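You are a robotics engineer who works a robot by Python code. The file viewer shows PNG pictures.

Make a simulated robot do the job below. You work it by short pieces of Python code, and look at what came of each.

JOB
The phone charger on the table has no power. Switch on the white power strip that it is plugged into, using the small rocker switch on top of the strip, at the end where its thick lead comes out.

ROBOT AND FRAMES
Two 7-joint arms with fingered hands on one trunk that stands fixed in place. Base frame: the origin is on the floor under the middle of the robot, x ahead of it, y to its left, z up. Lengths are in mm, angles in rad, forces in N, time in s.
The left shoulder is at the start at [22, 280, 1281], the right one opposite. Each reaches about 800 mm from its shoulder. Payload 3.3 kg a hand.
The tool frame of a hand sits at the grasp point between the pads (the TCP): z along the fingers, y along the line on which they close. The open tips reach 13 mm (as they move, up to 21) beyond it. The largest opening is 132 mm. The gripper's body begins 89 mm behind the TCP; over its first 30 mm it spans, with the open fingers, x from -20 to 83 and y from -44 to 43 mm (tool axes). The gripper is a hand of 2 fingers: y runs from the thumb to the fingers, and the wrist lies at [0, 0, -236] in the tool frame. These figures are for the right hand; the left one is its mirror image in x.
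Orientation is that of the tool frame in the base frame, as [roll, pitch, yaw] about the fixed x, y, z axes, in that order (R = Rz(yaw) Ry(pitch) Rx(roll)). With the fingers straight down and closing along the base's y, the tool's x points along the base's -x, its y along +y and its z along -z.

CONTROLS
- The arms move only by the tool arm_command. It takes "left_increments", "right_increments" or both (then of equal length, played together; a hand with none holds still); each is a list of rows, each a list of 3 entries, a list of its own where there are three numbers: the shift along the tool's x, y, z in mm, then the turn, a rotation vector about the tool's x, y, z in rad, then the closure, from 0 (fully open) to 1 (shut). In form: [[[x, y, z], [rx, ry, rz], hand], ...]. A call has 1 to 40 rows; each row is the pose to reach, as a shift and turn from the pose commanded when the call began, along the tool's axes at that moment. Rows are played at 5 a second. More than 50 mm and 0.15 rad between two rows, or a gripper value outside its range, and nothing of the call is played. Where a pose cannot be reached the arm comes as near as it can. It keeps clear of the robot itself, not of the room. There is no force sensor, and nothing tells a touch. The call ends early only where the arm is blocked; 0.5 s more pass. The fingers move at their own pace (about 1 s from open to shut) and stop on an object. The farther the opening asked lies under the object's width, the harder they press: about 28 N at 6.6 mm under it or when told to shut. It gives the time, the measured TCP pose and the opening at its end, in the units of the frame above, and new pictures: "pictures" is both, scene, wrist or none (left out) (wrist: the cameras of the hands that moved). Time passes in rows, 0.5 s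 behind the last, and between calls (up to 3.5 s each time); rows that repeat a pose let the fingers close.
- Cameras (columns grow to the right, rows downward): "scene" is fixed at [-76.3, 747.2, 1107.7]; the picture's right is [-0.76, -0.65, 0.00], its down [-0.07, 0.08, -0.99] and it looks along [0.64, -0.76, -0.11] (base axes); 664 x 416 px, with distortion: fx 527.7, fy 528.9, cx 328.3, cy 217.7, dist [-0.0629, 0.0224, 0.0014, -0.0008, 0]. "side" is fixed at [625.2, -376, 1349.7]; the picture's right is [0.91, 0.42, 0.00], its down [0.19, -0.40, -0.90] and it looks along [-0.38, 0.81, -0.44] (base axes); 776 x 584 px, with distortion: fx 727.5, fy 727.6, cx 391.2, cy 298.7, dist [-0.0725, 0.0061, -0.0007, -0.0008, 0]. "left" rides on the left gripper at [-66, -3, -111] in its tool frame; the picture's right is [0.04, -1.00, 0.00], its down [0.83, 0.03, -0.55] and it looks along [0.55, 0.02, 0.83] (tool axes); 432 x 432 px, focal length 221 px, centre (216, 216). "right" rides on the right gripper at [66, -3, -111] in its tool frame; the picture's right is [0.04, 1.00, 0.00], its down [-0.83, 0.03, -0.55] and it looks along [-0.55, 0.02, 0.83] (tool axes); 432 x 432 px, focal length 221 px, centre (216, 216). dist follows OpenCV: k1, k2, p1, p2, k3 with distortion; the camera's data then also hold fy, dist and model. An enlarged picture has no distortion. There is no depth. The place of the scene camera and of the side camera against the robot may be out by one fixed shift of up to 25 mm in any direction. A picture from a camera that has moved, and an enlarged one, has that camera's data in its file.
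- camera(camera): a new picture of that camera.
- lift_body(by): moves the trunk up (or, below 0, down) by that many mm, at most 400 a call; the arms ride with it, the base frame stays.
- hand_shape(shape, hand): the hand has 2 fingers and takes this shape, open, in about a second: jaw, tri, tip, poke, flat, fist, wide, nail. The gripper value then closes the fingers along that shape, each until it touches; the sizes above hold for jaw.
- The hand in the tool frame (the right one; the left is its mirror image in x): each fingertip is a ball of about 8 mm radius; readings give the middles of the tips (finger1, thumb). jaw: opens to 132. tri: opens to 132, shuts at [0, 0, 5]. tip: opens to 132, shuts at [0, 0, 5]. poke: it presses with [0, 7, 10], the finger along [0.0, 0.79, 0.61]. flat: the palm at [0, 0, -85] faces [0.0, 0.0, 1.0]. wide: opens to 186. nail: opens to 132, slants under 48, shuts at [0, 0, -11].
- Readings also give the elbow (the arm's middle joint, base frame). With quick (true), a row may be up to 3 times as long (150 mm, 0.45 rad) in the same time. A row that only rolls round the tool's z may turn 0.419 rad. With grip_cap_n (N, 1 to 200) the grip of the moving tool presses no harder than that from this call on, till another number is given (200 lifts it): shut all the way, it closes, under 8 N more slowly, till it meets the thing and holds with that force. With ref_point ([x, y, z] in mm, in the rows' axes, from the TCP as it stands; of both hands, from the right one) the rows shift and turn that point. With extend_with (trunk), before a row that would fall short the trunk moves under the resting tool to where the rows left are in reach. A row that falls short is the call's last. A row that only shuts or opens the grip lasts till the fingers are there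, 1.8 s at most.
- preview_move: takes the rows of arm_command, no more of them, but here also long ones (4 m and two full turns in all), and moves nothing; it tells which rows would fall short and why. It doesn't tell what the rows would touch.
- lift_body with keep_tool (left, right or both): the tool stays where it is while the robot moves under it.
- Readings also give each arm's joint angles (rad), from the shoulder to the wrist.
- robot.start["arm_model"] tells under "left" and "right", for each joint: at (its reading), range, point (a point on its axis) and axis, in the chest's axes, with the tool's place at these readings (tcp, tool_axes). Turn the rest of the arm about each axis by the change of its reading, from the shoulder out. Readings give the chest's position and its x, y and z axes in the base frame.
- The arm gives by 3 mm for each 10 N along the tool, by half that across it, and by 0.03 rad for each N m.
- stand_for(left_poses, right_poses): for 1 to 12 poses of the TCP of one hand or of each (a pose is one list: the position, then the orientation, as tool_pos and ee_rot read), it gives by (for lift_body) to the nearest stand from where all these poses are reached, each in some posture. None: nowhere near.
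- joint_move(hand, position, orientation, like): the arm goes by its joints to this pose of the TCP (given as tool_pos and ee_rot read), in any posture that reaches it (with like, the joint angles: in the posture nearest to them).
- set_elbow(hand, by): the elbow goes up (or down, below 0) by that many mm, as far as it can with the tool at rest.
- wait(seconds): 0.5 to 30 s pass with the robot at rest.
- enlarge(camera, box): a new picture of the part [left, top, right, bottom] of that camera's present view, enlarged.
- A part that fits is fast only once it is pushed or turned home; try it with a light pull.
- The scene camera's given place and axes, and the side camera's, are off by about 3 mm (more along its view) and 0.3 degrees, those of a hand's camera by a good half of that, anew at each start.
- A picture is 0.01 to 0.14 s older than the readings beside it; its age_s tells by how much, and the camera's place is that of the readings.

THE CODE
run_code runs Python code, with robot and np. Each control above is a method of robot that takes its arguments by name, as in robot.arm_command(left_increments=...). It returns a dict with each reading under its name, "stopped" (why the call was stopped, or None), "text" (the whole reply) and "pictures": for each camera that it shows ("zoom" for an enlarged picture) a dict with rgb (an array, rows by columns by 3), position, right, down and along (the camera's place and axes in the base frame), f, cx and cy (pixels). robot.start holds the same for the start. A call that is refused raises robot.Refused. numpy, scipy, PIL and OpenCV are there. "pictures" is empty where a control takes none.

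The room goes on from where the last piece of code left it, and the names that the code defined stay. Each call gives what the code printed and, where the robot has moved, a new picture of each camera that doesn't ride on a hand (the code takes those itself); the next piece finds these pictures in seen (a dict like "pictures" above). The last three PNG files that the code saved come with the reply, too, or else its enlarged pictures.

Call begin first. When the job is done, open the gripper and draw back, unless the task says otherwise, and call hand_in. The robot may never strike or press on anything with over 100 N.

Request:
begin()

```text
The code runs in /workdir/runs/start0.
clock: 0.0
left_tool_pos: [390.9, 410.8, 1205.3]
left_ee_rot: [-3.138, 0.007, -3.141]
left_grip_width: 131.7
left_shape: jaw
left_fingertips: [[0.7, 74.0, 4.6], [-0.1, -74.6, 5.1]]
left_joint angles: [-0.524, 2.553, 0.606, 1.463, -1.464, 0.813, -2.639]
left_elbow: [169.2, 431.0, 1485.9]
right_tool_pos: [283.8, 12.4, 1020.1]
right_ee_rot: [-3.14, 0.0, -3.141]
right_grip_width: 131.7
right_shape: jaw
right_fingertips: [[0.4, 73.7, 5.3], [-0.1, -73.5, 4.9]]
right_joint angles: [1.815, -0.208, -1.625, 1.667, -1.445, 0.216, 1.881]
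right_elbow: [292.6, -191.7, 1345.1]
trunk travel left (down, up): [-563.0, 198.0]
chest position: [7.0, 1.8, 1279.5]
chest axes: [[0.9999, 0.0, -0.0123], [0.0, 1.0, -0.0019], [0.0123, 0.0019, 0.9999]]
at 0 s; pictures: scene, side
```

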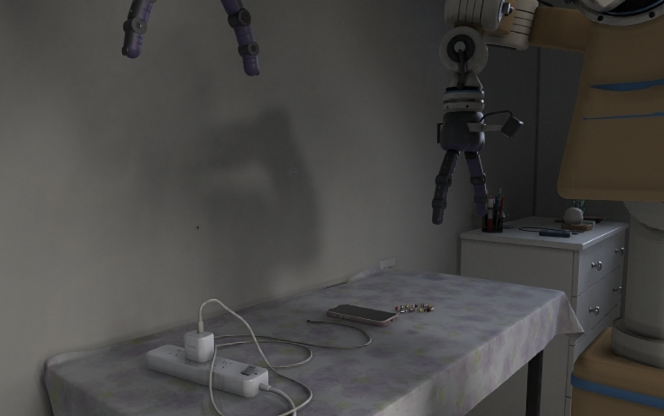

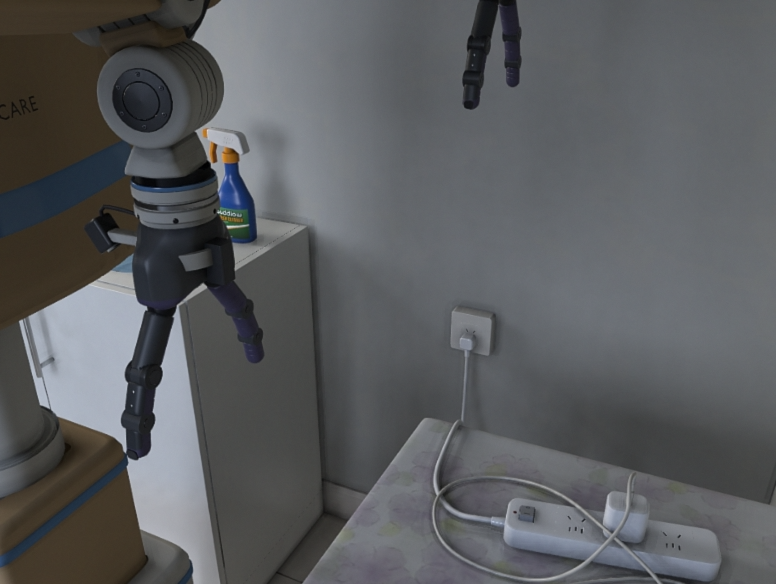

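```python
from PIL import Image
import cv2
def save(p,name,scale=1,gain=1):
    a=np.clip(p['rgb'].astype(float)*gain,0,255).astype('uint8')
    im=Image.fromarray(a)
    if scale!=1: im=im.resize((int(im.width*scale),int(im.height*scale)),Image.LANCZOS)
    im.save(name)
def meta(p): return {k:v for k,v in p.items() if k!='rgb'}
z1=robot.enlarge(camera='side',box=[480,470,610,570])['pictures']['zoom']; print(meta(z1))
z2=robot.enlarge(camera='scene',box=[190,330,300,410])['pictures']['zoom']; print(meta(z2))
l=robot.camera(camera='left')['pictures']['left']; print(meta(l))
save(z1,'a.png',gain=1.3);save(z2,'b.png',gain=1.6);save(l,'c.png',2,1.3)
print(robot.start['arm_model'])
```

```text
{'position': array([ 625.2, -376. , 1349.7]), 'right': array([0.9063, 0.4225, 0.    ]), 'down': array([ 0.1853, -0.3976, -0.8987]), 'along': array([-0.3797,  0.8145, -0.4387]), 'f': 4083.3, 'cx': -488.5, 'cy': -967.4, 'age_s': 0.051}
{'position': array([ -76.3,  747.2, 1107.7]), 'right': array([-0.7631, -0.6463,  0.    ]), 'down': array([-0.0689,  0.0813, -0.9943]), 'along': array([ 0.6426, -0.7587, -0.1066]), 'f': 2685.8, 'cx': 759.4, 'cy': -571.5, 'age_s': 0.063}
{'position': array([ 454.4,  407.8, 1318.7]), 'right': array([-0.0412, -0.9991,  0.0024]), 'down': array([-0.8352,  0.0358,  0.5486]), 'along': array([-0.5483,  0.0205, -0.836 ]), 'f': 220.8, 'cx': 216.0, 'cy': 216.0, 'age_s': 0.043}
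{'left': {'at': [-0.52273, 2.55324, 0.60598, 1.46206, -1.46381, 0.81297, -2.63946], 'range': [[-1.15192, 2.96706], [-0.40143, 2.56563], [-2.56563, 2.56563], [0.03491, 2.51327], [-1.46608, 1.46608], [-2.00713, 2.00713], [-3.00197, 3.00197]], 'point': [[15.5, 211.7, 1.3], [15.5, 277.8, 1.5], [51.6, 326.2, 64.6], [160.4, 425.6, 208.3], [349.5, 361.3, 218.1], [375.3, 406.4, 170.1], [376.4, 406.5, 115.1]], 'axis': [[0.0, -1.0, -0.0019], [0.8682, 0.001, -0.4962], [-0.4128, -0.5537, -0.7232], [0.2682, 0.685, -0.6774], [-0.3159, -0.6018, -0.7335], [-0.8763, 0.4815, -0.0177], [-0.0207, -0.0009, 0.9998]], 'slides': [False, False, False, False, False, False, False], 'tcp': [380.2, 406.6, -66.2], 'tool_axes': [[-0.9998, 0.0003, -0.0207], [0.0003, 1.0, 0.0009], [0.0207, 0.0009, -0.9998]]}, 'right': {'at': [1.81462, -0.20787, -1.6256, 1.66609, -1.44513, 0.21625, 1.88146], 'range': [[-1.15192, 2.96706], [-0.40143, 2.56563], [-2.56563, 2.56563], [0.03491, 2.51327], [-1.46608, 1.46608], [-2.00713, 2.00713], [-3.00197, 3.00197]], 'point': [[15.5, -216.6, 0.5], [15.5, -282.7, 0.4], [98.4, -264.7, 21.3], [286.5, -195.0, 67.4], [258.1, 2.2, 49.3], [273.6, 7.0, -19.6], [274.4, 7.2, -74.6]], 'axis': [[0.0, -1.0, -0.0019], [0.2447, 0.0018, -0.9696], [0.9487, 0.206, 0.2398], [-0.2553, 0.0517, 0.9655], [0.9267, 0.298, 0.2291], [-0.3057, 0.9521, -0.002], [0.0148, 0.0027, -0.9999]], 'slides': [False, False, False, False, False, False, False], 'tcp': [277.1, 7.6, -255.9], 'tool_axes': [[-0.9999, 0.0, -0.0148], [0.0, 1.0, 0.0027], [0.0148, 0.0027, -0.9999]]}}
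at 0 s; pictures: a.png, b.png, c.png
```

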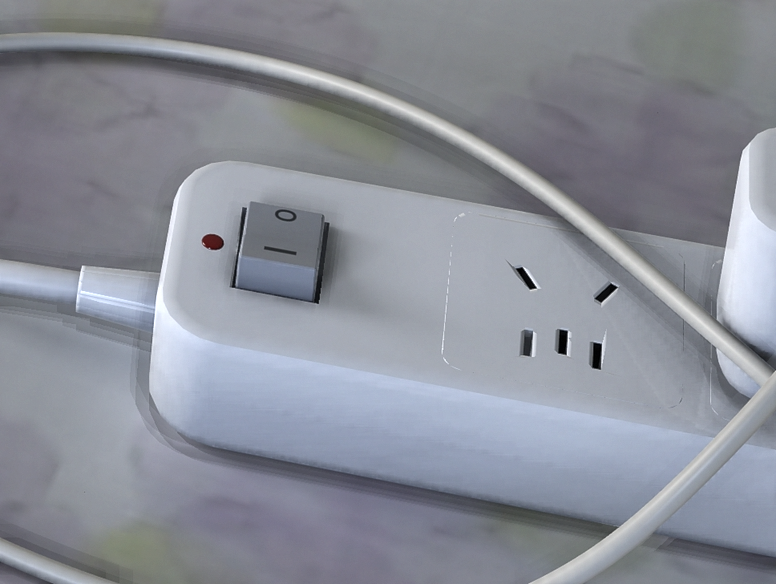

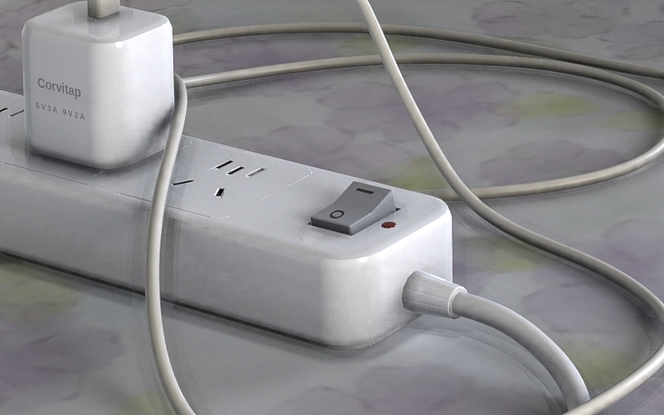

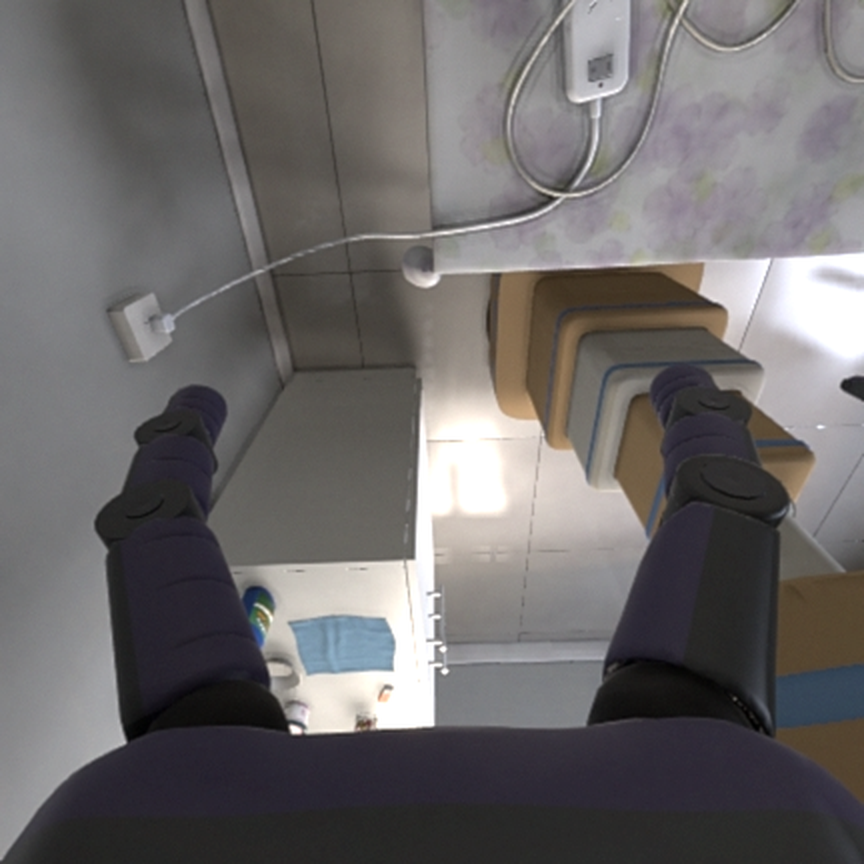

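```python
def ray(p,u,v):
    d=np.array(p['along'])+np.array(p['right'])*(u-p['cx'])/p['f']+np.array(p['down'])*(v-p['cy'])/p['f']
    return np.array(p['position'],float),d/np.linalg.norm(d)
def tri(*rs):
    A=np.zeros((3,3));b=np.zeros(3)
    for o,d in rs:
        M=np.eye(3)-np.outer(d,d);A+=M;b+=M@o
    X=np.linalg.solve(A,b)
    return X.round(1),[round(float(np.linalg.norm(np.cross(X-o,d))),1) for o,d in rs]
def proj(p,X):
    d=np.array(X)-p['position']; z=d@p['along']
    return (p['cx']+p['f']*(d@p['right'])/z,p['cy']+p['f']*(d@p['down'])/z)
print('lamp',tri(ray(z1,212,241),ray(z2,388,225)), tri(ray(z1,212,241),ray(z2,388,225),ray(l,300.5,42.3)))
print('I',tri(ray(z1,280,251),ray(z2,366,191)))
print('O',tri(ray(z1,285,215),ray(z2,337,214)))
for n,a,b in [('Ilead',(240,257),(392,189)),('Ifar',(316,268),(354,181)),('Olead',(250,202),(349,226)),('Ofar',(324,214),(311,217))]:
    print(n,tri(ray(z1,*a),ray(z2,*b)))
```

```text
lamp (array([493. , 238.1, 790.6]), [3.6, 3.6]) (array([492.5, 241.5, 789.4]), [4.7, 3.9, 3.3])
I (array([506.8, 234.6, 796.3]), [3.4, 3.4])
O (array([504.6, 247.6, 793.8]), [3.6, 3.6])
Ilead (array([500.7, 229.4, 796.8]), [3.7, 3.7])
Ifar (array([514.4, 232.6, 796.7]), [3.5, 3.5])
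Olead (array([497.2, 249.5, 792.8]), [3.6, 3.6])
Ofar (array([511.1, 252.2, 792.7]), [3.4, 3.4])
at 0 s; pictures: none, as the robot has not moved
```

```python
from scipy.spatial.transform import Rotation as Rot
st={'r':robot.start}
def pose(r=None,h='left'):
    r=r or st['r']
    return np.array(r[h+'_tool_pos'],float),Rot.from_euler('xyz',r[h+'_ee_rot'])
def rows_to(P,R=None,grip=0,step=30,astep=0.1,hold=0):
    p0,R0=pose()
    R=R0 if R is None else R
    d=R0.inv().apply(np.array(P,float)-p0); rv=(R0.inv()*R).as_rotvec()
    n=int(max(1,np.ceil(np.linalg.norm(d)/step),np.ceil(np.linalg.norm(rv)/astep)))
    rows=[[(d*i/n).tolist(),(rv*i/n).tolist(),grip] for i in range(1,n+1)]
    return rows+[rows[-1]]*hold
def show(r):
    print({k:r[k] for k in r if k.startswith('left') or k in('stopped','clock')})
def go(P,R=None,grip=0,pictures='none',**k):
    r=robot.arm_command(left_increments=rows_to(P,R,grip,**k),pictures=pictures); st['r']=r; show(r); return r
Rd=Rot.from_euler('xyz',[np.pi,0,np.pi])
print(robot.preview_move(left_increments=rows_to([505,240,950],Rd))['text'])
print(robot.preview_move(left_increments=rows_to([505,240,790],Rd))['text'])
```

```text
left hand would fall short: row 6, 7, 8, 9, 10, 11 (row 6: joint 2, 5 at its end (1 is at the shoulder); short by 11.0 mm and 0.0 rad; another posture of the arm reaches the last pose; with extend_with the robot looks for a place from which the rows are in reach)
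left fingertips at the last pose, as now bent (base frame): [[502.0, 313.0, 947.0], [502.0, 164.0, 947.0]]
left hand would fall short: row 8, 9, 10, 11, 12, 13, 14, 15, 16 (row 8: joint 1, 2 at its end (1 is at the shoulder); short by 7.0 mm and 0.0 rad; another posture of the arm reaches the last pose; with extend_with the robot looks for a place from which the rows are in reach)
left fingertips at the last pose, as now bent (base frame): [[502.0, 314.0, 787.0], [502.0, 165.0, 787.0]]
at 0 s; pictures: scene, side
```

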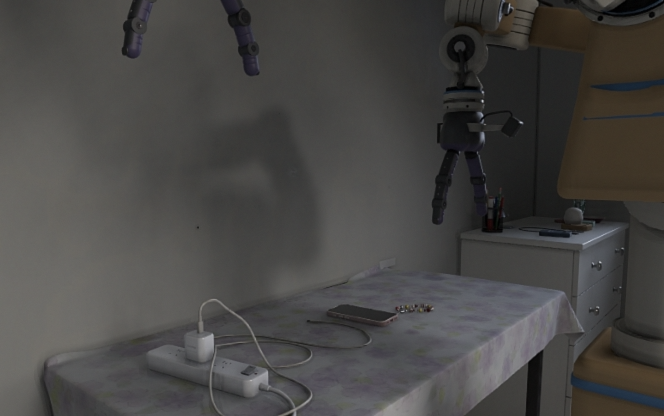

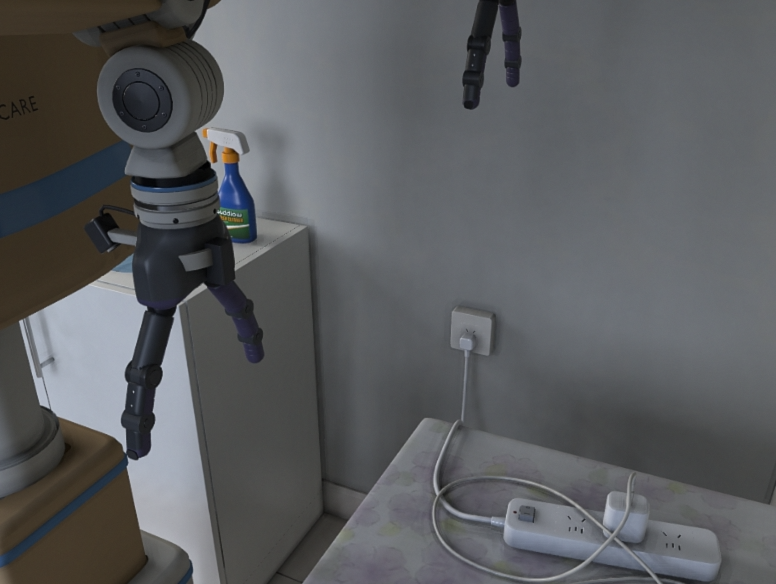

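```python
from scipy.optimize import least_squares
M=robot.start['arm_model']['left']
q0=np.array(M['at']); lim=np.array(M['range'])
C=np.array(robot.start['chest position']); CA=np.array(robot.start['chest axes']).T
def fk(q):
    R=np.eye(3);t=np.zeros(3);pts=[]
    for i in range(7):
        a=np.array(M['axis'][i]);a=a/np.linalg.norm(a);p=np.array(M['point'][i])
        pts.append(R@p+t)
        Ri=Rot.from_rotvec(a*(q[i]-q0[i])).as_matrix()
        t=t+R@(p-Ri@p);R=R@Ri
    P=R@np.array(M['tcp'])+t; A=R@np.array(M['tool_axes']).T
    return C+CA@P,CA@A,np.array([C+CA@p for p in pts])
print(fk(q0))
def ik(P,R,qi):
    def f(q):
        p,A,_=fk(q); return np.r_[p-P,300*(Rot.from_matrix(A).inv()*R).as_rotvec()]
    s=least_squares(f,qi,bounds=(lim[:,0]+.02,lim[:,1]-.02)); return s.x,np.linalg.norm(s.fun)
rng=np.random.default_rng(0)
for P in ([505,240,950],[505,240,800]):
    print(P)
    for k in range(14):
        q,e=ik(np.array(P),Rd,rng.uniform(lim[:,0]+.03,lim[:,1]-.03))
        if e<1: print(q.round(2),fk(q)[2][3].round())
S=seen['side'];Sc=seen['scene']
print('socket',tri(ray(S,472,330),ray(l,70,162)))
print('table corner far',tri(ray(S,425,420),ray(l,215,133)))
```

```text
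(array([ 386.34772,  408.27422, 1207.85762]), array([[-9.99954630e-01,  3.11040000e-04,  8.40039000e-03],
       [ 2.60670000e-04,  1.00000171e+00, -9.99620000e-04],
       [-8.40096000e-03, -1.00378000e-03, -9.99956340e-01]]), array([[  22.51444,  213.50247, 1280.20699],
       [  22.5169 ,  279.60285, 1280.28138],
       [  59.38942,  328.12274, 1342.83908],
       [ 169.94605,  427.79577, 1484.99761],
       [ 359.14768,  363.51439, 1492.59287],
       [ 384.3547 ,  408.52319, 1444.19464],
       [ 384.77809,  408.51869, 1389.18642]]))
[505, 240, 950]
[ 1.76 -0.33  2.28  0.96  1.11  0.5  -0.69] [ 304.  206. 1312.]
[ 1.82 -0.3   2.46  1.04  0.94  0.59 -0.83] [ 303.  210. 1327.]
[ 1.58  0.18 -1.77  0.7  -1.45  0.16 -2.61] [ 314.  303. 1276.]
[ 1.65  0.18 -1.96  0.8  -1.34  0.31 -2.5 ] [ 314.  306. 1289.]
[ 1.58  0.18 -1.77  0.7  -1.45  0.15 -2.61] [ 314.  303. 1276.]
[505, 240, 800]
[ 1.29 -0.09  2.5   0.34  0.81  0.7  -0.68] [ 296.  270. 1176.]
[ 0.82 -0.14 -0.02  0.61  0.56 -1.41  1.13] [ 252.  237. 1103.]
[ 1.29 -0.06 -2.54  0.34 -0.81  0.7  -2.3 ] [ 294.  245. 1177.]
[ 1.13  0.02 -0.45  0.05 -0.8  -0.98  2.47] [ 296.  274. 1177.]
[ 1.28 -0.08  2.5   0.31  0.82  0.71 -0.67] [ 295.  272. 1174.]
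[ 0.81 -0.13 -0.03  0.64  0.51 -1.42  1.18] [ 249.  240. 1100.]
[ 1.12 -0.17  0.38  0.06  0.8  -0.98  0.84] [ 293.  241. 1176.]
[ 0.87  0.04 -0.14  0.54 -0.66 -1.35  2.28] [ 262.  288. 1113.]
[ 1.35 -0.14  2.55  0.51  0.72  0.66 -0.8 ] [ 301.  256. 1192.]
socket (array([228.6, 875.6, 641.8]), [5.1, 5.1])
table corner far (array([318. , 412.6, 744.9]), [7.5, 7.5])
at 0 s; pictures: none, as the robot has not moved
```

```python
def onz(p,u,v,z):
    o,d=ray(p,u,v); return (o+d*(z-o[2])/d[2]).round(1)
print('far corner',onz(Sc,48,358,760),onz(Sc,385,268,760),onz(Sc,565,292,760))
for P in ([430,300,1100],[450,330,1150]):
  for qi in ([1.76,-0.33,2.28,0.96,1.11,0.5,-0.69],[1.65,0.18,-1.96,0.8,-1.34,0.31,-2.5],[0.82,-0.14,-0.02,0.61,0.56,-1.41,1.13],[0.87,0.04,-0.14,0.54,-0.66,-1.35,2.28],q0):
    q,e=ik(np.array(P),Rd,np.clip(qi,lim[:,0]+.03,lim[:,1]-.03))
    path=np.array([fk(q0+(q-q0)*t)[0] for t in np.linspace(0,1,21)])
    print(P,q.round(2),round(e,1),fk(q)[2][3].round(),path.min(0).round(),path.max(0).round())
print(robot.stand_for(left_poses=[[505,240,950,np.pi,0,np.pi],[505,240,795,np.pi,0,np.pi]])['text'])
r=robot.hand_shape(shape='poke',hand='left');st['r']=r;show(r)
l2=robot.camera(camera='left')['pictures']['left'];save(l2,'c.png',2,1.3)
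```

```text
far corner [888.8 378.1 760. ] [ 880.3 -669.3  760. ] [ 333.5 -715.2  760. ]
[430, 300, 1100] [ 2.28 -0.38  2.3   1.59  1.13  0.63 -1.11] 0.0 [ 248.  191. 1444.] [-201.  300.  991.] [ 437.  758. 1722.]
[430, 300, 1100] [ 2.14  0.54 -2.05  1.51 -1.44  0.48 -2.25] 0.0 [ 252.  408. 1409.] [ 282.  277. 1022.] [ 430.  563. 1222.]
[430, 300, 1100] [ 1.56 -0.06 -0.4   0.05  1.33 -1.99  0.31] 94.1 [ 313.  250. 1302.] [336. 304. 957.] [ 519.  981. 1376.]
[430, 300, 1100] [ 1.56  0.17  0.4   0.05 -1.33 -1.99  2.73] 94.1 [ 308.  338. 1302.] [338. 304. 958.] [ 521.  814. 1310.]
[430, 300, 1100] [-1.01  2.55  1.14  1.57 -1.45  0.44 -2.23] 9.2 [ 247.  422. 1404.] [ 386.  303. 1098.] [ 425.  408. 1208.]
[450, 330, 1150] [ 2.35 -0.2   2.37  1.37  1.14  0.85 -1.05] 0.0 [ 245.  240. 1467.] [-234.  330.  997.] [ 450.  755. 1735.]
[450, 330, 1150] [ 2.28  0.44 -2.27  1.27 -1.45  0.69 -2.49] 0.0 [ 243.  383. 1442.] [ 282.  287. 1027.] [ 450.  566. 1224.]
[450, 330, 1150] [ 1.69  0.02 -0.35  0.05  1.   -1.99  0.54] 83.3 [ 309.  276. 1340.] [348. 339. 997.] [ 532.  974. 1383.]
[450, 330, 1150] [ 1.7   0.21  0.32  0.05 -1.   -1.99  2.37] 83.2 [ 300.  350. 1340.] [ 348.  339. 1004.] [ 544.  847. 1337.]
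[450, 330, 1150] [-0.86  2.55  1.    1.46 -1.45  0.56 -2.39] 23.7 [ 227.  423. 1432.] [ 386.  335. 1143.] [ 437.  408. 1208.]
by: -200.0
{'stopped': None, 'clock': 1.6, 'left_tool_pos': [391.0, 410.9, 1204.8], 'left_ee_rot': [-3.138, 0.005, -3.141], 'left_grip_width': 0.2, 'left_shape': 'poke', 'left_fingertips': [[-0.2, 9.3, -31.9], [0.8, 3.2, 5.1]], 'left_joint angles': [-0.524, 2.553, 0.606, 1.461, -1.463, 0.813, -2.641], 'left_elbow': [170.7, 430.6, 1488.1]}
at 2 s; pictures: scene, side, c.png
```

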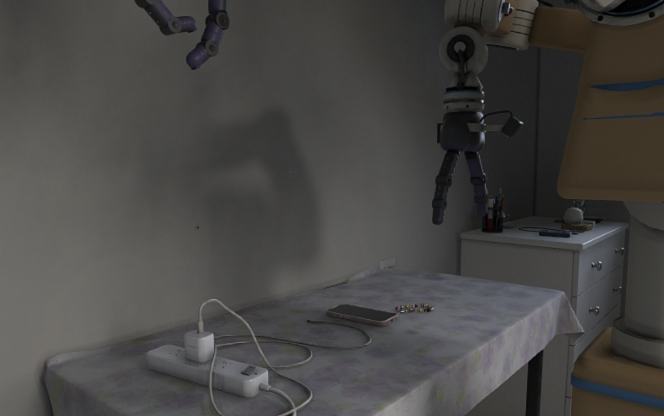

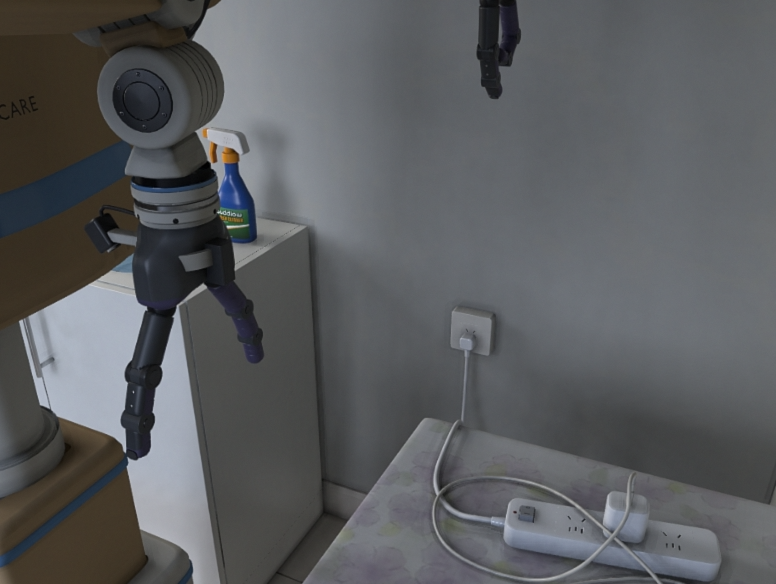

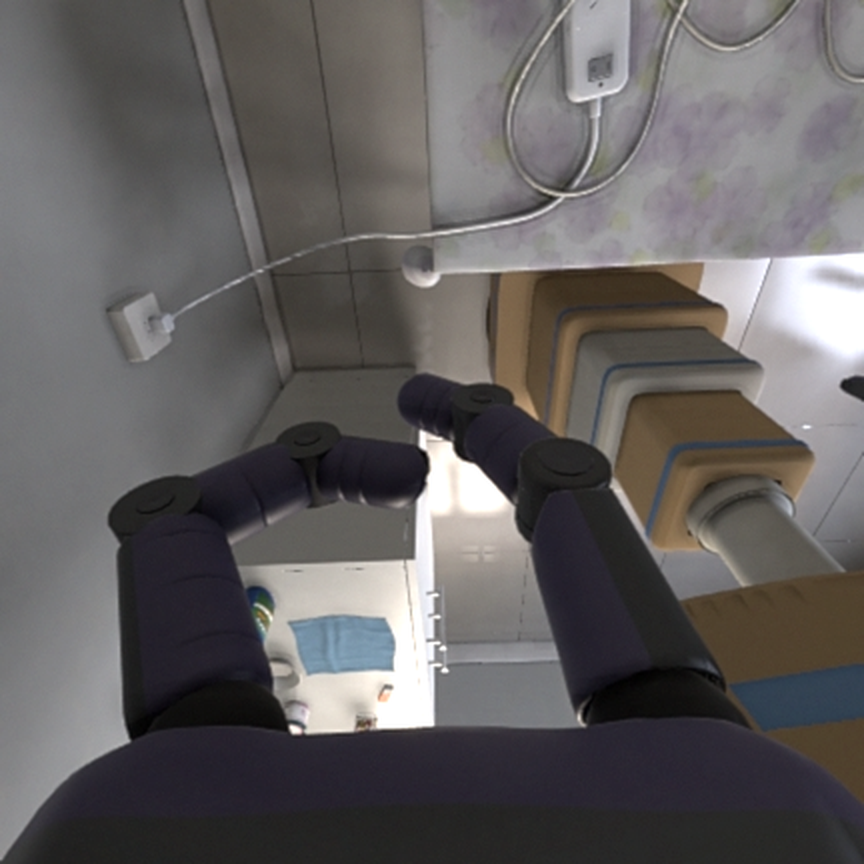

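```python
r=robot.joint_move(hand='left',position=[430,300,1120],orientation=[np.pi,0,np.pi],like=[2.14,0.54,-2.05,1.51,-1.44,0.48,-2.25]);st['r']=r;show(r)
print(robot.preview_move(left_increments=rows_to([505,240,950],Rd))['text'])
print(robot.preview_move(left_increments=rows_to([505,240,790],Rd))['text'])
```

```text
{'stopped': None, 'clock': 7.0, 'left_tool_pos': [429.6, 299.9, 1120.0], 'left_ee_rot': [3.14, 0.0, 3.141], 'left_grip_width': 0.2, 'left_shape': 'poke', 'left_fingertips': [[-0.3, 10.9, -33.4], [-0.2, 0.7, 5.0]], 'left_joint angles': [2.231, 0.515, -2.115, 1.529, -1.41, 0.559, -2.239], 'left_elbow': [242.4, 402.1, 1430.3]}
every row is in reach
left fingertips at the last pose, as now bent (base frame): [[505.0, 251.0, 983.0], [505.0, 240.0, 945.0]]
every row is in reach
left fingertips at the last pose, as now bent (base frame): [[505.0, 251.0, 823.0], [505.0, 240.0, 785.0]]
at 7 s; pictures: scene, side
```

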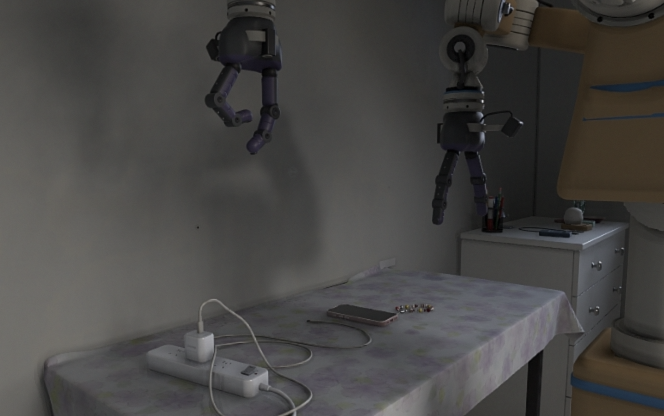

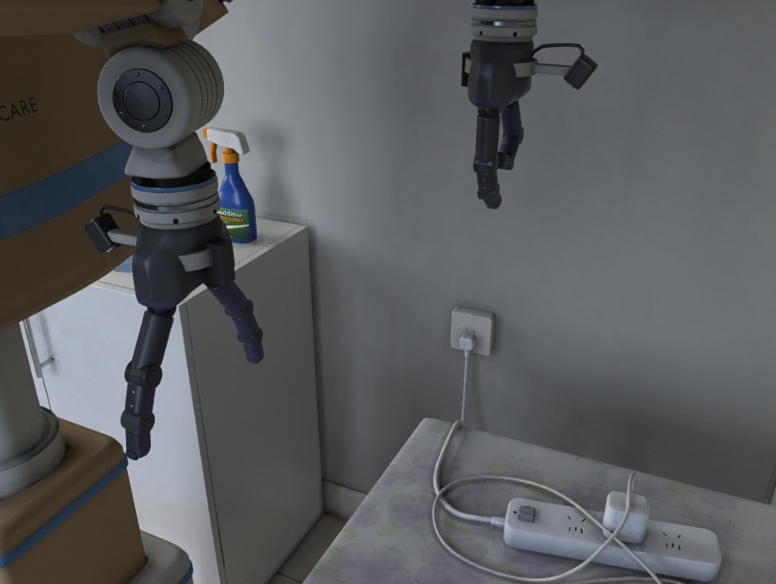

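```python
r=robot.lift_body(by=-80);st['r']=r;show(r);print(r['right_tool_pos'])
r=go([505,285,920],Rd,hold=2)
wa=robot.enlarge(camera='left',box=[200,70,340,210])['pictures']['zoom'];save(wa,'a.png',2,1.1)
r=go([505,200,920],Rd,hold=2)
wb=robot.enlarge(camera='left',box=[120,70,260,210])['pictures']['zoom'];save(wb,'b.png',2,1.1)
l2=robot.camera(camera='left')['pictures']['left'];save(l2,'c.png',2,1.1)
print(meta(wa),meta(wb),wa['rgb'].shape)
```

```text
{'stopped': None, 'clock': 8.5, 'left_tool_pos': [429.6, 298.8, 1040.6], 'left_ee_rot': [-3.141, 0.002, 3.141], 'left_grip_width': 0.2, 'left_shape': 'poke', 'left_fingertips': [[-0.3, 10.9, -33.4], [-0.2, 0.7, 5.0]], 'left_joint angles': [2.222, 0.534, -2.054, 1.534, -1.459, 0.531, -2.243], 'left_elbow': [245.6, 404.5, 1345.2]}
[283.2, 11.1, 940.8]
{'stopped': None, 'clock': 10.0, 'left_tool_pos': [504.3, 286.5, 919.5], 'left_ee_rot': [-3.141, 0.0, 3.141], 'left_grip_width': 0.2, 'left_shape': 'poke', 'left_fingertips': [[-0.3, 10.9, -33.4], [-0.2, 0.7, 5.0]], 'left_joint angles': [1.901, 0.307, -2.225, 1.079, -1.201, 0.513, -2.37], 'left_elbow': [299.8, 347.1, 1267.9], "left joints allow a turn about the tool's z of": [0.873, -5.585]}
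{'stopped': None, 'clock': 11.8, 'left_tool_pos': [508.2, 200.7, 920.4], 'left_ee_rot': [3.14, -0.002, -3.14], 'left_grip_width': 0.2, 'left_shape': 'poke', 'left_fingertips': [[-0.3, 10.9, -33.4], [-0.2, 0.7, 5.0]], 'left_joint angles': [1.866, 0.089, -2.189, 0.965, -1.22, 0.552, -2.251], 'left_elbow': [309.1, 283.0, 1262.0], "left joints allow a turn about the tool's z of": [1.047, -5.411]}
{'position': array([ 570.1,  285.1, 1032. ]), 'right': array([-0.0431, -0.9991,  0.0014]), 'down': array([-0.8313,  0.0367,  0.5545]), 'along': array([-0.5541,  0.0228, -0.8321]), 'f': 681.4, 'cx': 49.4, 'cy': 450.5, 'age_s': 0.052} {'position': array([ 572.1,  197.8, 1031.7]), 'right': array([-4.110e-02, -9.991e-01,  4.000e-04]), 'down': array([-0.8314,  0.0345,  0.5546]), 'along': array([-0.5542,  0.0225, -0.8321]), 'f': 681.4, 'cx': 296.2, 'cy': 450.5, 'age_s': 0.045} (432, 432, 3)
at 12 s; pictures: scene, side, a.png, b.png, c.png
```

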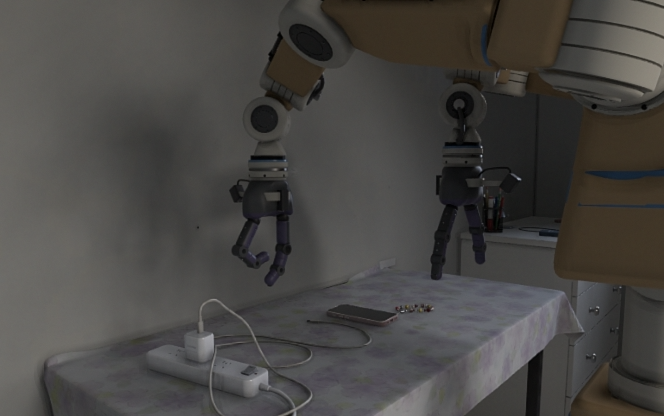

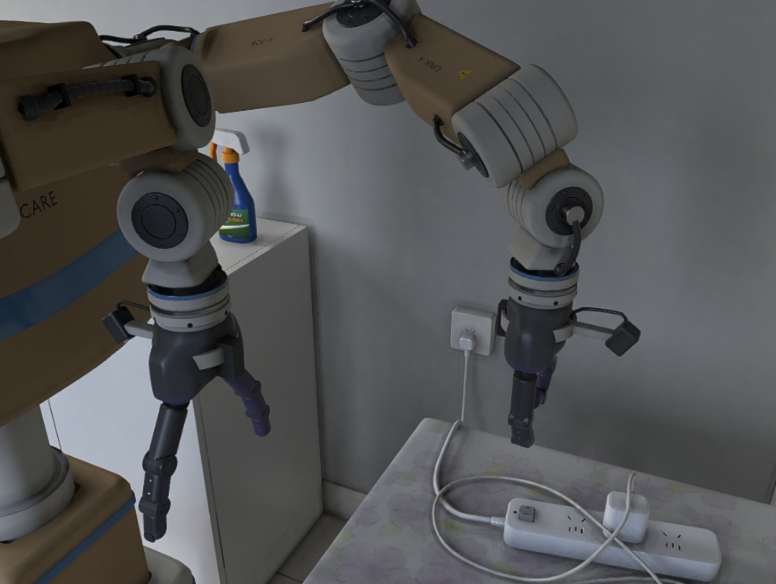

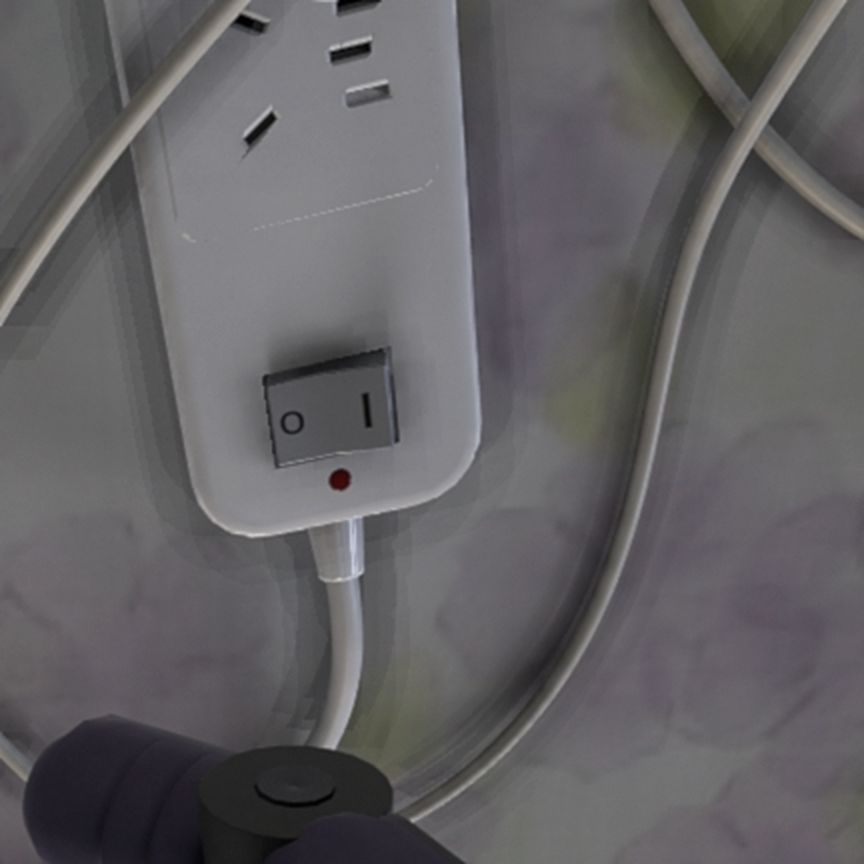

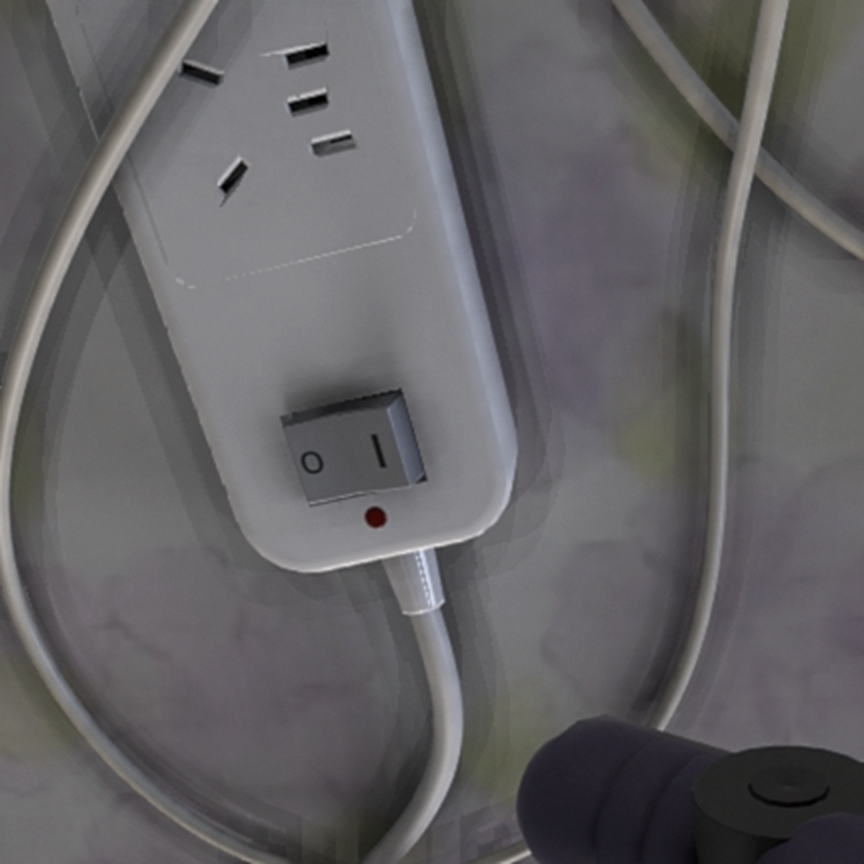

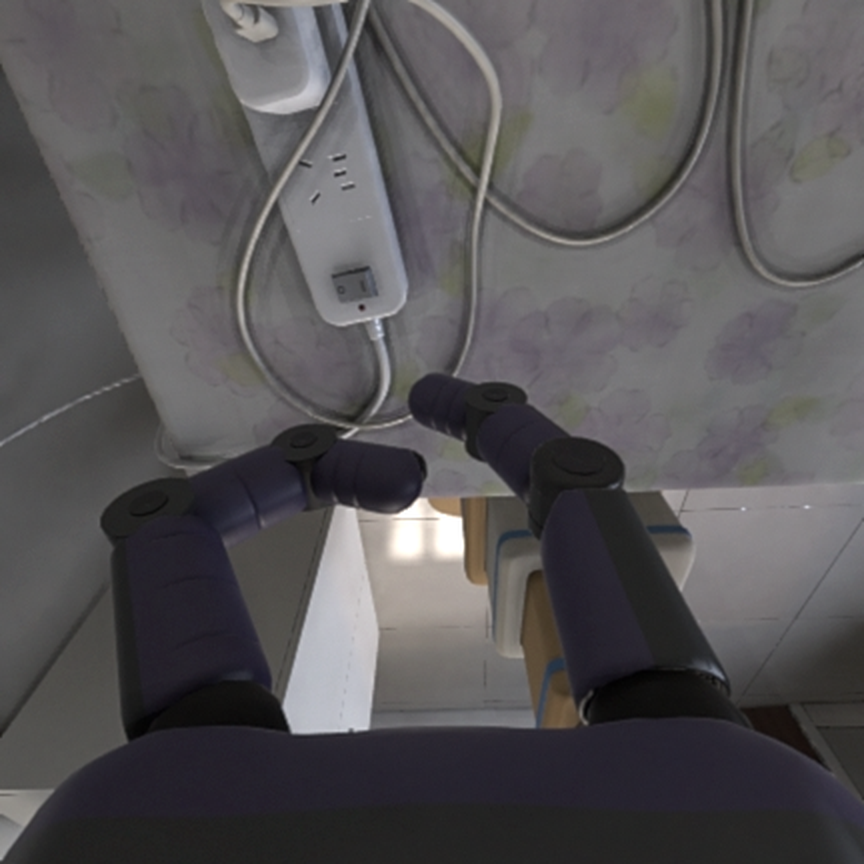

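```python
for n,a,b,c,d in [('lamp',(340,480),(375.5,517),(212,241),(388,225)),('I',(368,410),(379,451),(280,251),(366,191)),('O',(292,422),(312,462),(285,215),(337,214))]:
    print(n,tri(ray(wa,a[0]/2,a[1]/2),ray(wb,b[0]/2,b[1]/2)),tri(ray(z1,*c),ray(z2,*d)))
def tip(r=None):
    p,R=pose(r); return p+R.apply((r or st['r'])['left_fingertips'][1])
print(tip(),np.array(proj(wb,tip()))*2)
r=go([503,234,850],Rd,hold=2,step=20)
def look(boxS=[480,440,580,540],boxC=[215,320,295,395]):
    a=robot.enlarge(camera='side',box=boxS)['pictures']['zoom']
    b=robot.enlarge(camera='scene',box=boxC)['pictures']['zoom']
    c=robot.enlarge(camera='left',box=[165,125,275,235])['pictures']['zoom']
    save(a,'a.png',1,1.4);save(b,'b.png',1,1.8);save(c,'c.png',2,1.3)
    T=tip();print('tip',T.round(1),np.round(proj(a,T)),np.round(proj(b,T)),np.round(proj(c,T))*2)
    return a,b,c
A=look()
```

```text
lamp (array([491.1, 242.5, 774.2]), [0.6, 0.6]) (array([493. , 238.1, 790.6]), [3.6, 3.6])
I (array([505.2, 239.3, 780.5]), [0.7, 0.7]) (array([506.8, 234.6, 796.3]), [3.4, 3.4])
O (array([502.9, 252.4, 777.4]), [0.7, 0.7]) (array([504.6, 247.6, 793.8]), [3.6, 3.6])
[508.38887407 201.40826409 915.4007312 ] [581.74807808 783.39000576]
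{'stopped': None, 'clock': 13.2, 'left_tool_pos': [500.6, 233.0, 848.8], 'left_ee_rot': [-3.141, -0.003, -3.141], 'left_grip_width': 0.2, 'left_shape': 'poke', 'left_fingertips': [[-0.3, 10.9, -33.4], [-0.2, 0.7, 5.0]], 'left_joint angles': [1.731, 0.192, -2.201, 1.03, -1.103, 0.414, -2.246], 'left_elbow': [316.0, 314.9, 1223.9], "left joints allow a turn about the tool's z of": [0.873, -5.585]}
tip [500.8 233.7 843.8] [372. 215.] [338. 103.] [402. 574.]
at 13 s; pictures: scene, side, a.png, b.png, c.png
```

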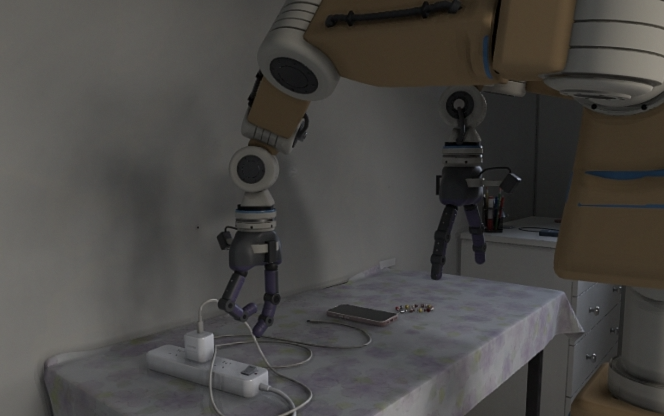

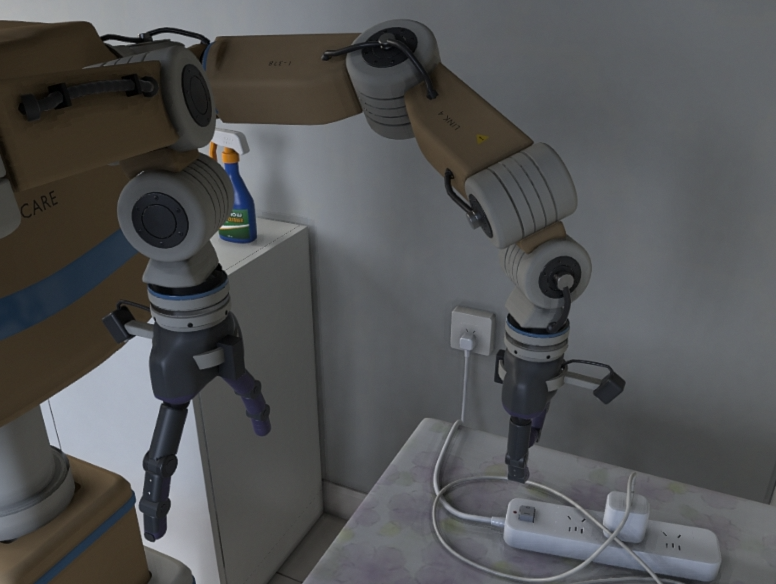

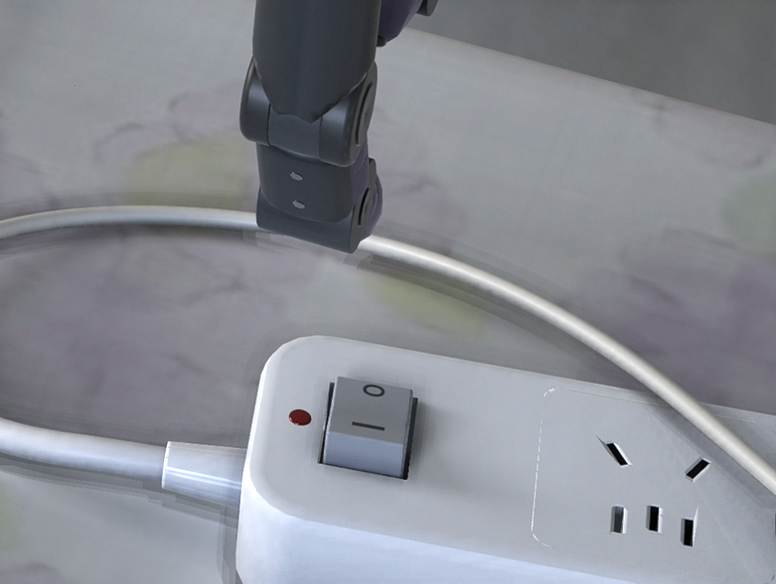

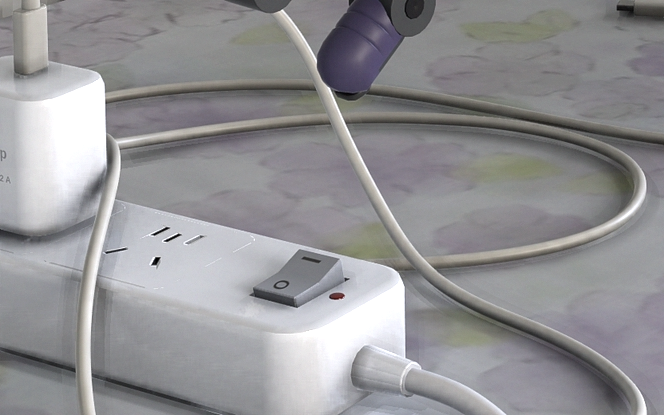

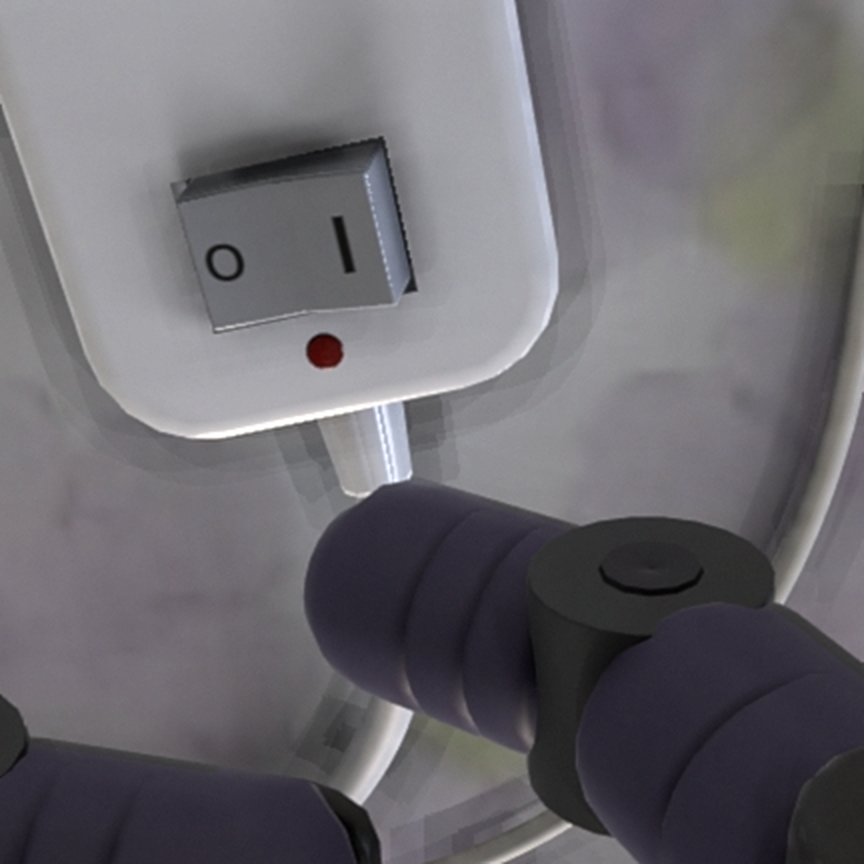

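```python
a,b,c=A
print('I hand',tri(ray(wa,184,205),ray(wb,189.5,225.5),ray(c,172,122.5)))
print('lamp hand',tri(ray(wa,170,240),ray(wb,187.7,258.5),ray(c,162.5,175.5)))
print('I fixed',tri(ray(a,369,426),ray(b,311,260)))
print('tip fixed',tri(ray(a,333,203),ray(b,347,65)),tip())
r=go([504.5,237.5,808],Rd,hold=3,step=15)
A=look()
```

```text
I hand (array([505.3, 239.4, 780.8]), [0.7, 0.7, 0.2])
lamp hand (array([491.2, 242.6, 774.5]), [0.6, 0.6, 0.2])
I fixed (array([507. , 234.9, 796.2]), [3.5, 3.5])
tip fixed (array([497.7, 228.5, 851.8]), [3.9, 3.9]) [500.78458475 233.69714613 843.79900852]
{'stopped': None, 'clock': 14.4, 'left_tool_pos': [504.1, 238.5, 805.7], 'left_ee_rot': [-3.141, -0.003, -3.141], 'left_grip_width': 0.2, 'left_shape': 'poke', 'left_fingertips': [[-0.3, 10.9, -33.4], [-0.2, 0.7, 5.0]], 'left_joint angles': [1.63, 0.157, -2.248, 0.913, -1.03, 0.417, -2.281], 'left_elbow': [314.7, 305.8, 1194.4], "left joints allow a turn about the tool's z of": [0.873, -5.934]}
tip [504.3 239.2 800.7] [379. 381.] [317. 257.] [392. 562.]
at 14 s; pictures: scene, side, a.png, b.png, c.png
```

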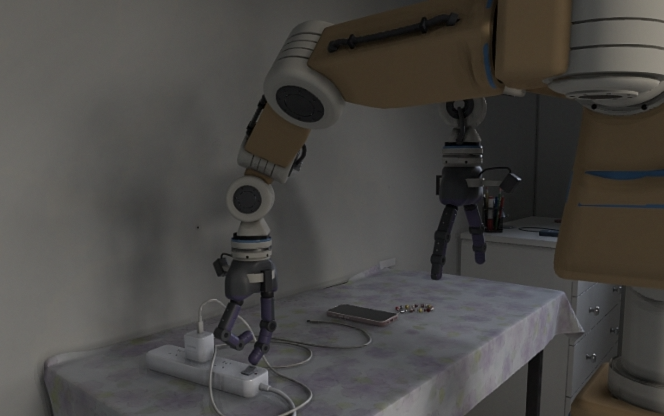

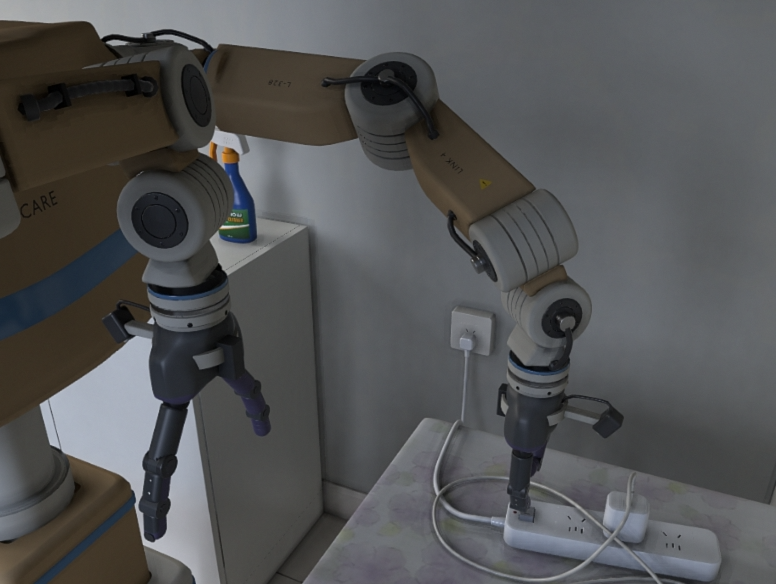

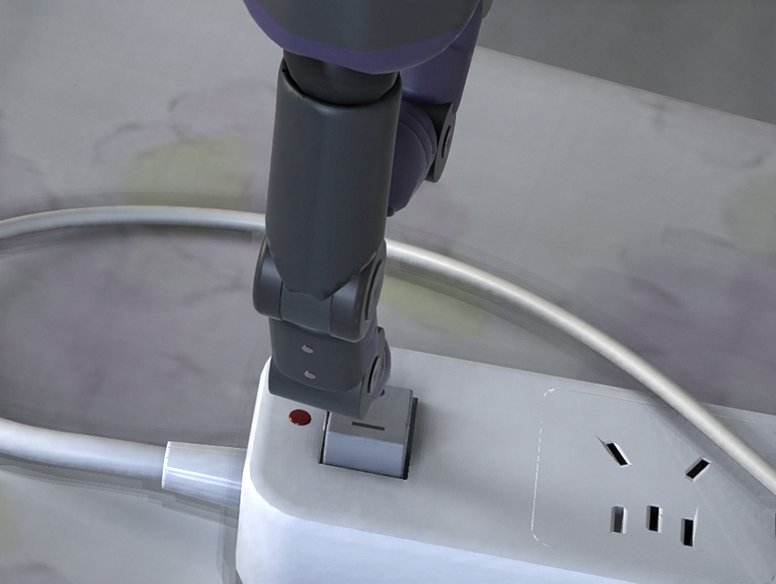

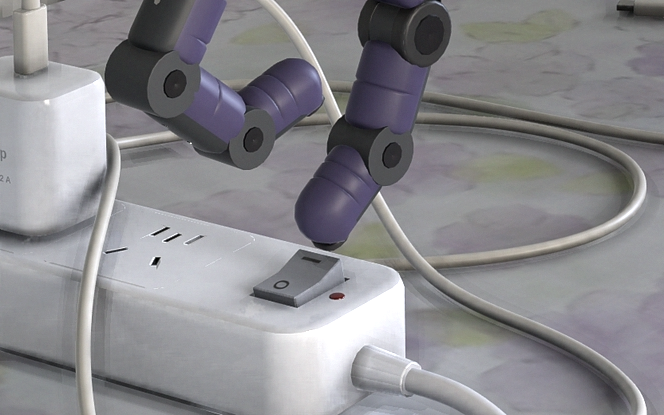

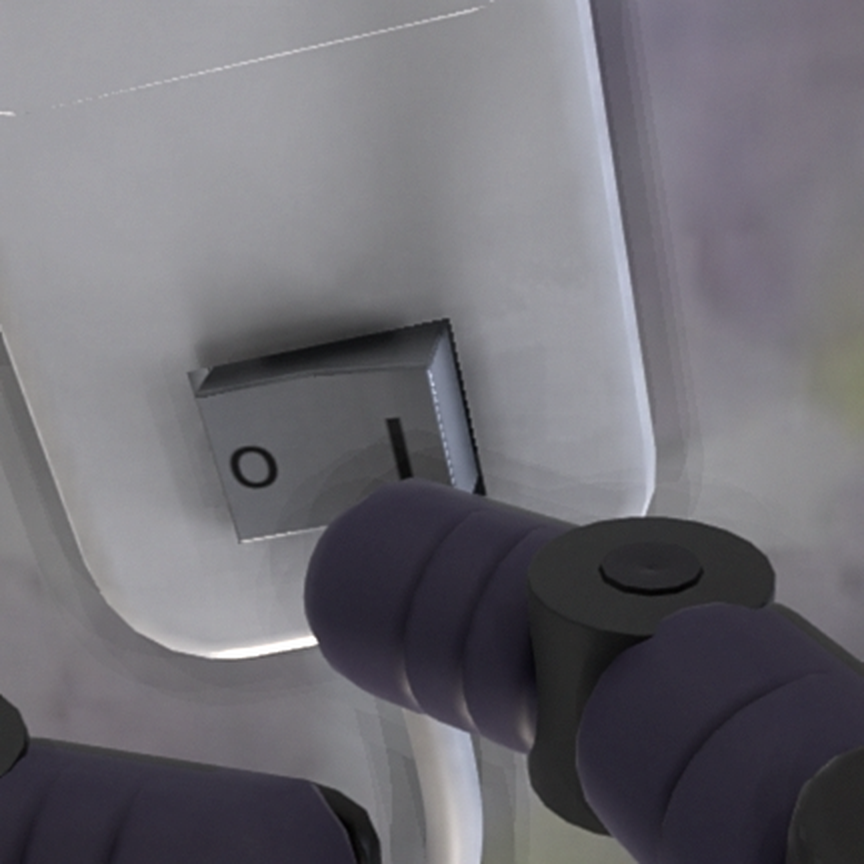

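```python
def nudge(d,n=2,hold=2):
    p,R=pose(); t=R.inv().apply(np.array(d,float))
    rows=[[(t*i/n).tolist(),[0,0,0],0] for i in range(1,n+1)]
    r=robot.arm_command(left_increments=rows+[rows[-1]]*hold,pictures='none');st['r']=r
    print(r['stopped'],r['left_tool_pos'],r['left_ee_rot'],r['left_fingertips'])
    return r
nudge([3.7,0.3,-3])
A=look(boxS=[495,485,555,535],boxC=[225,345,280,390])
```

```text
None [507.0, 238.7, 804.1] [-3.141, -0.001, 3.141] [[-0.3, 10.9, -33.4], [-0.2, 0.7, 5.0]]
tip [507.2 239.4 799.1] [457. 263.] [317. 204.] [400. 582.]
at 15 s; pictures: scene, side, a.png, b.png, c.png
```

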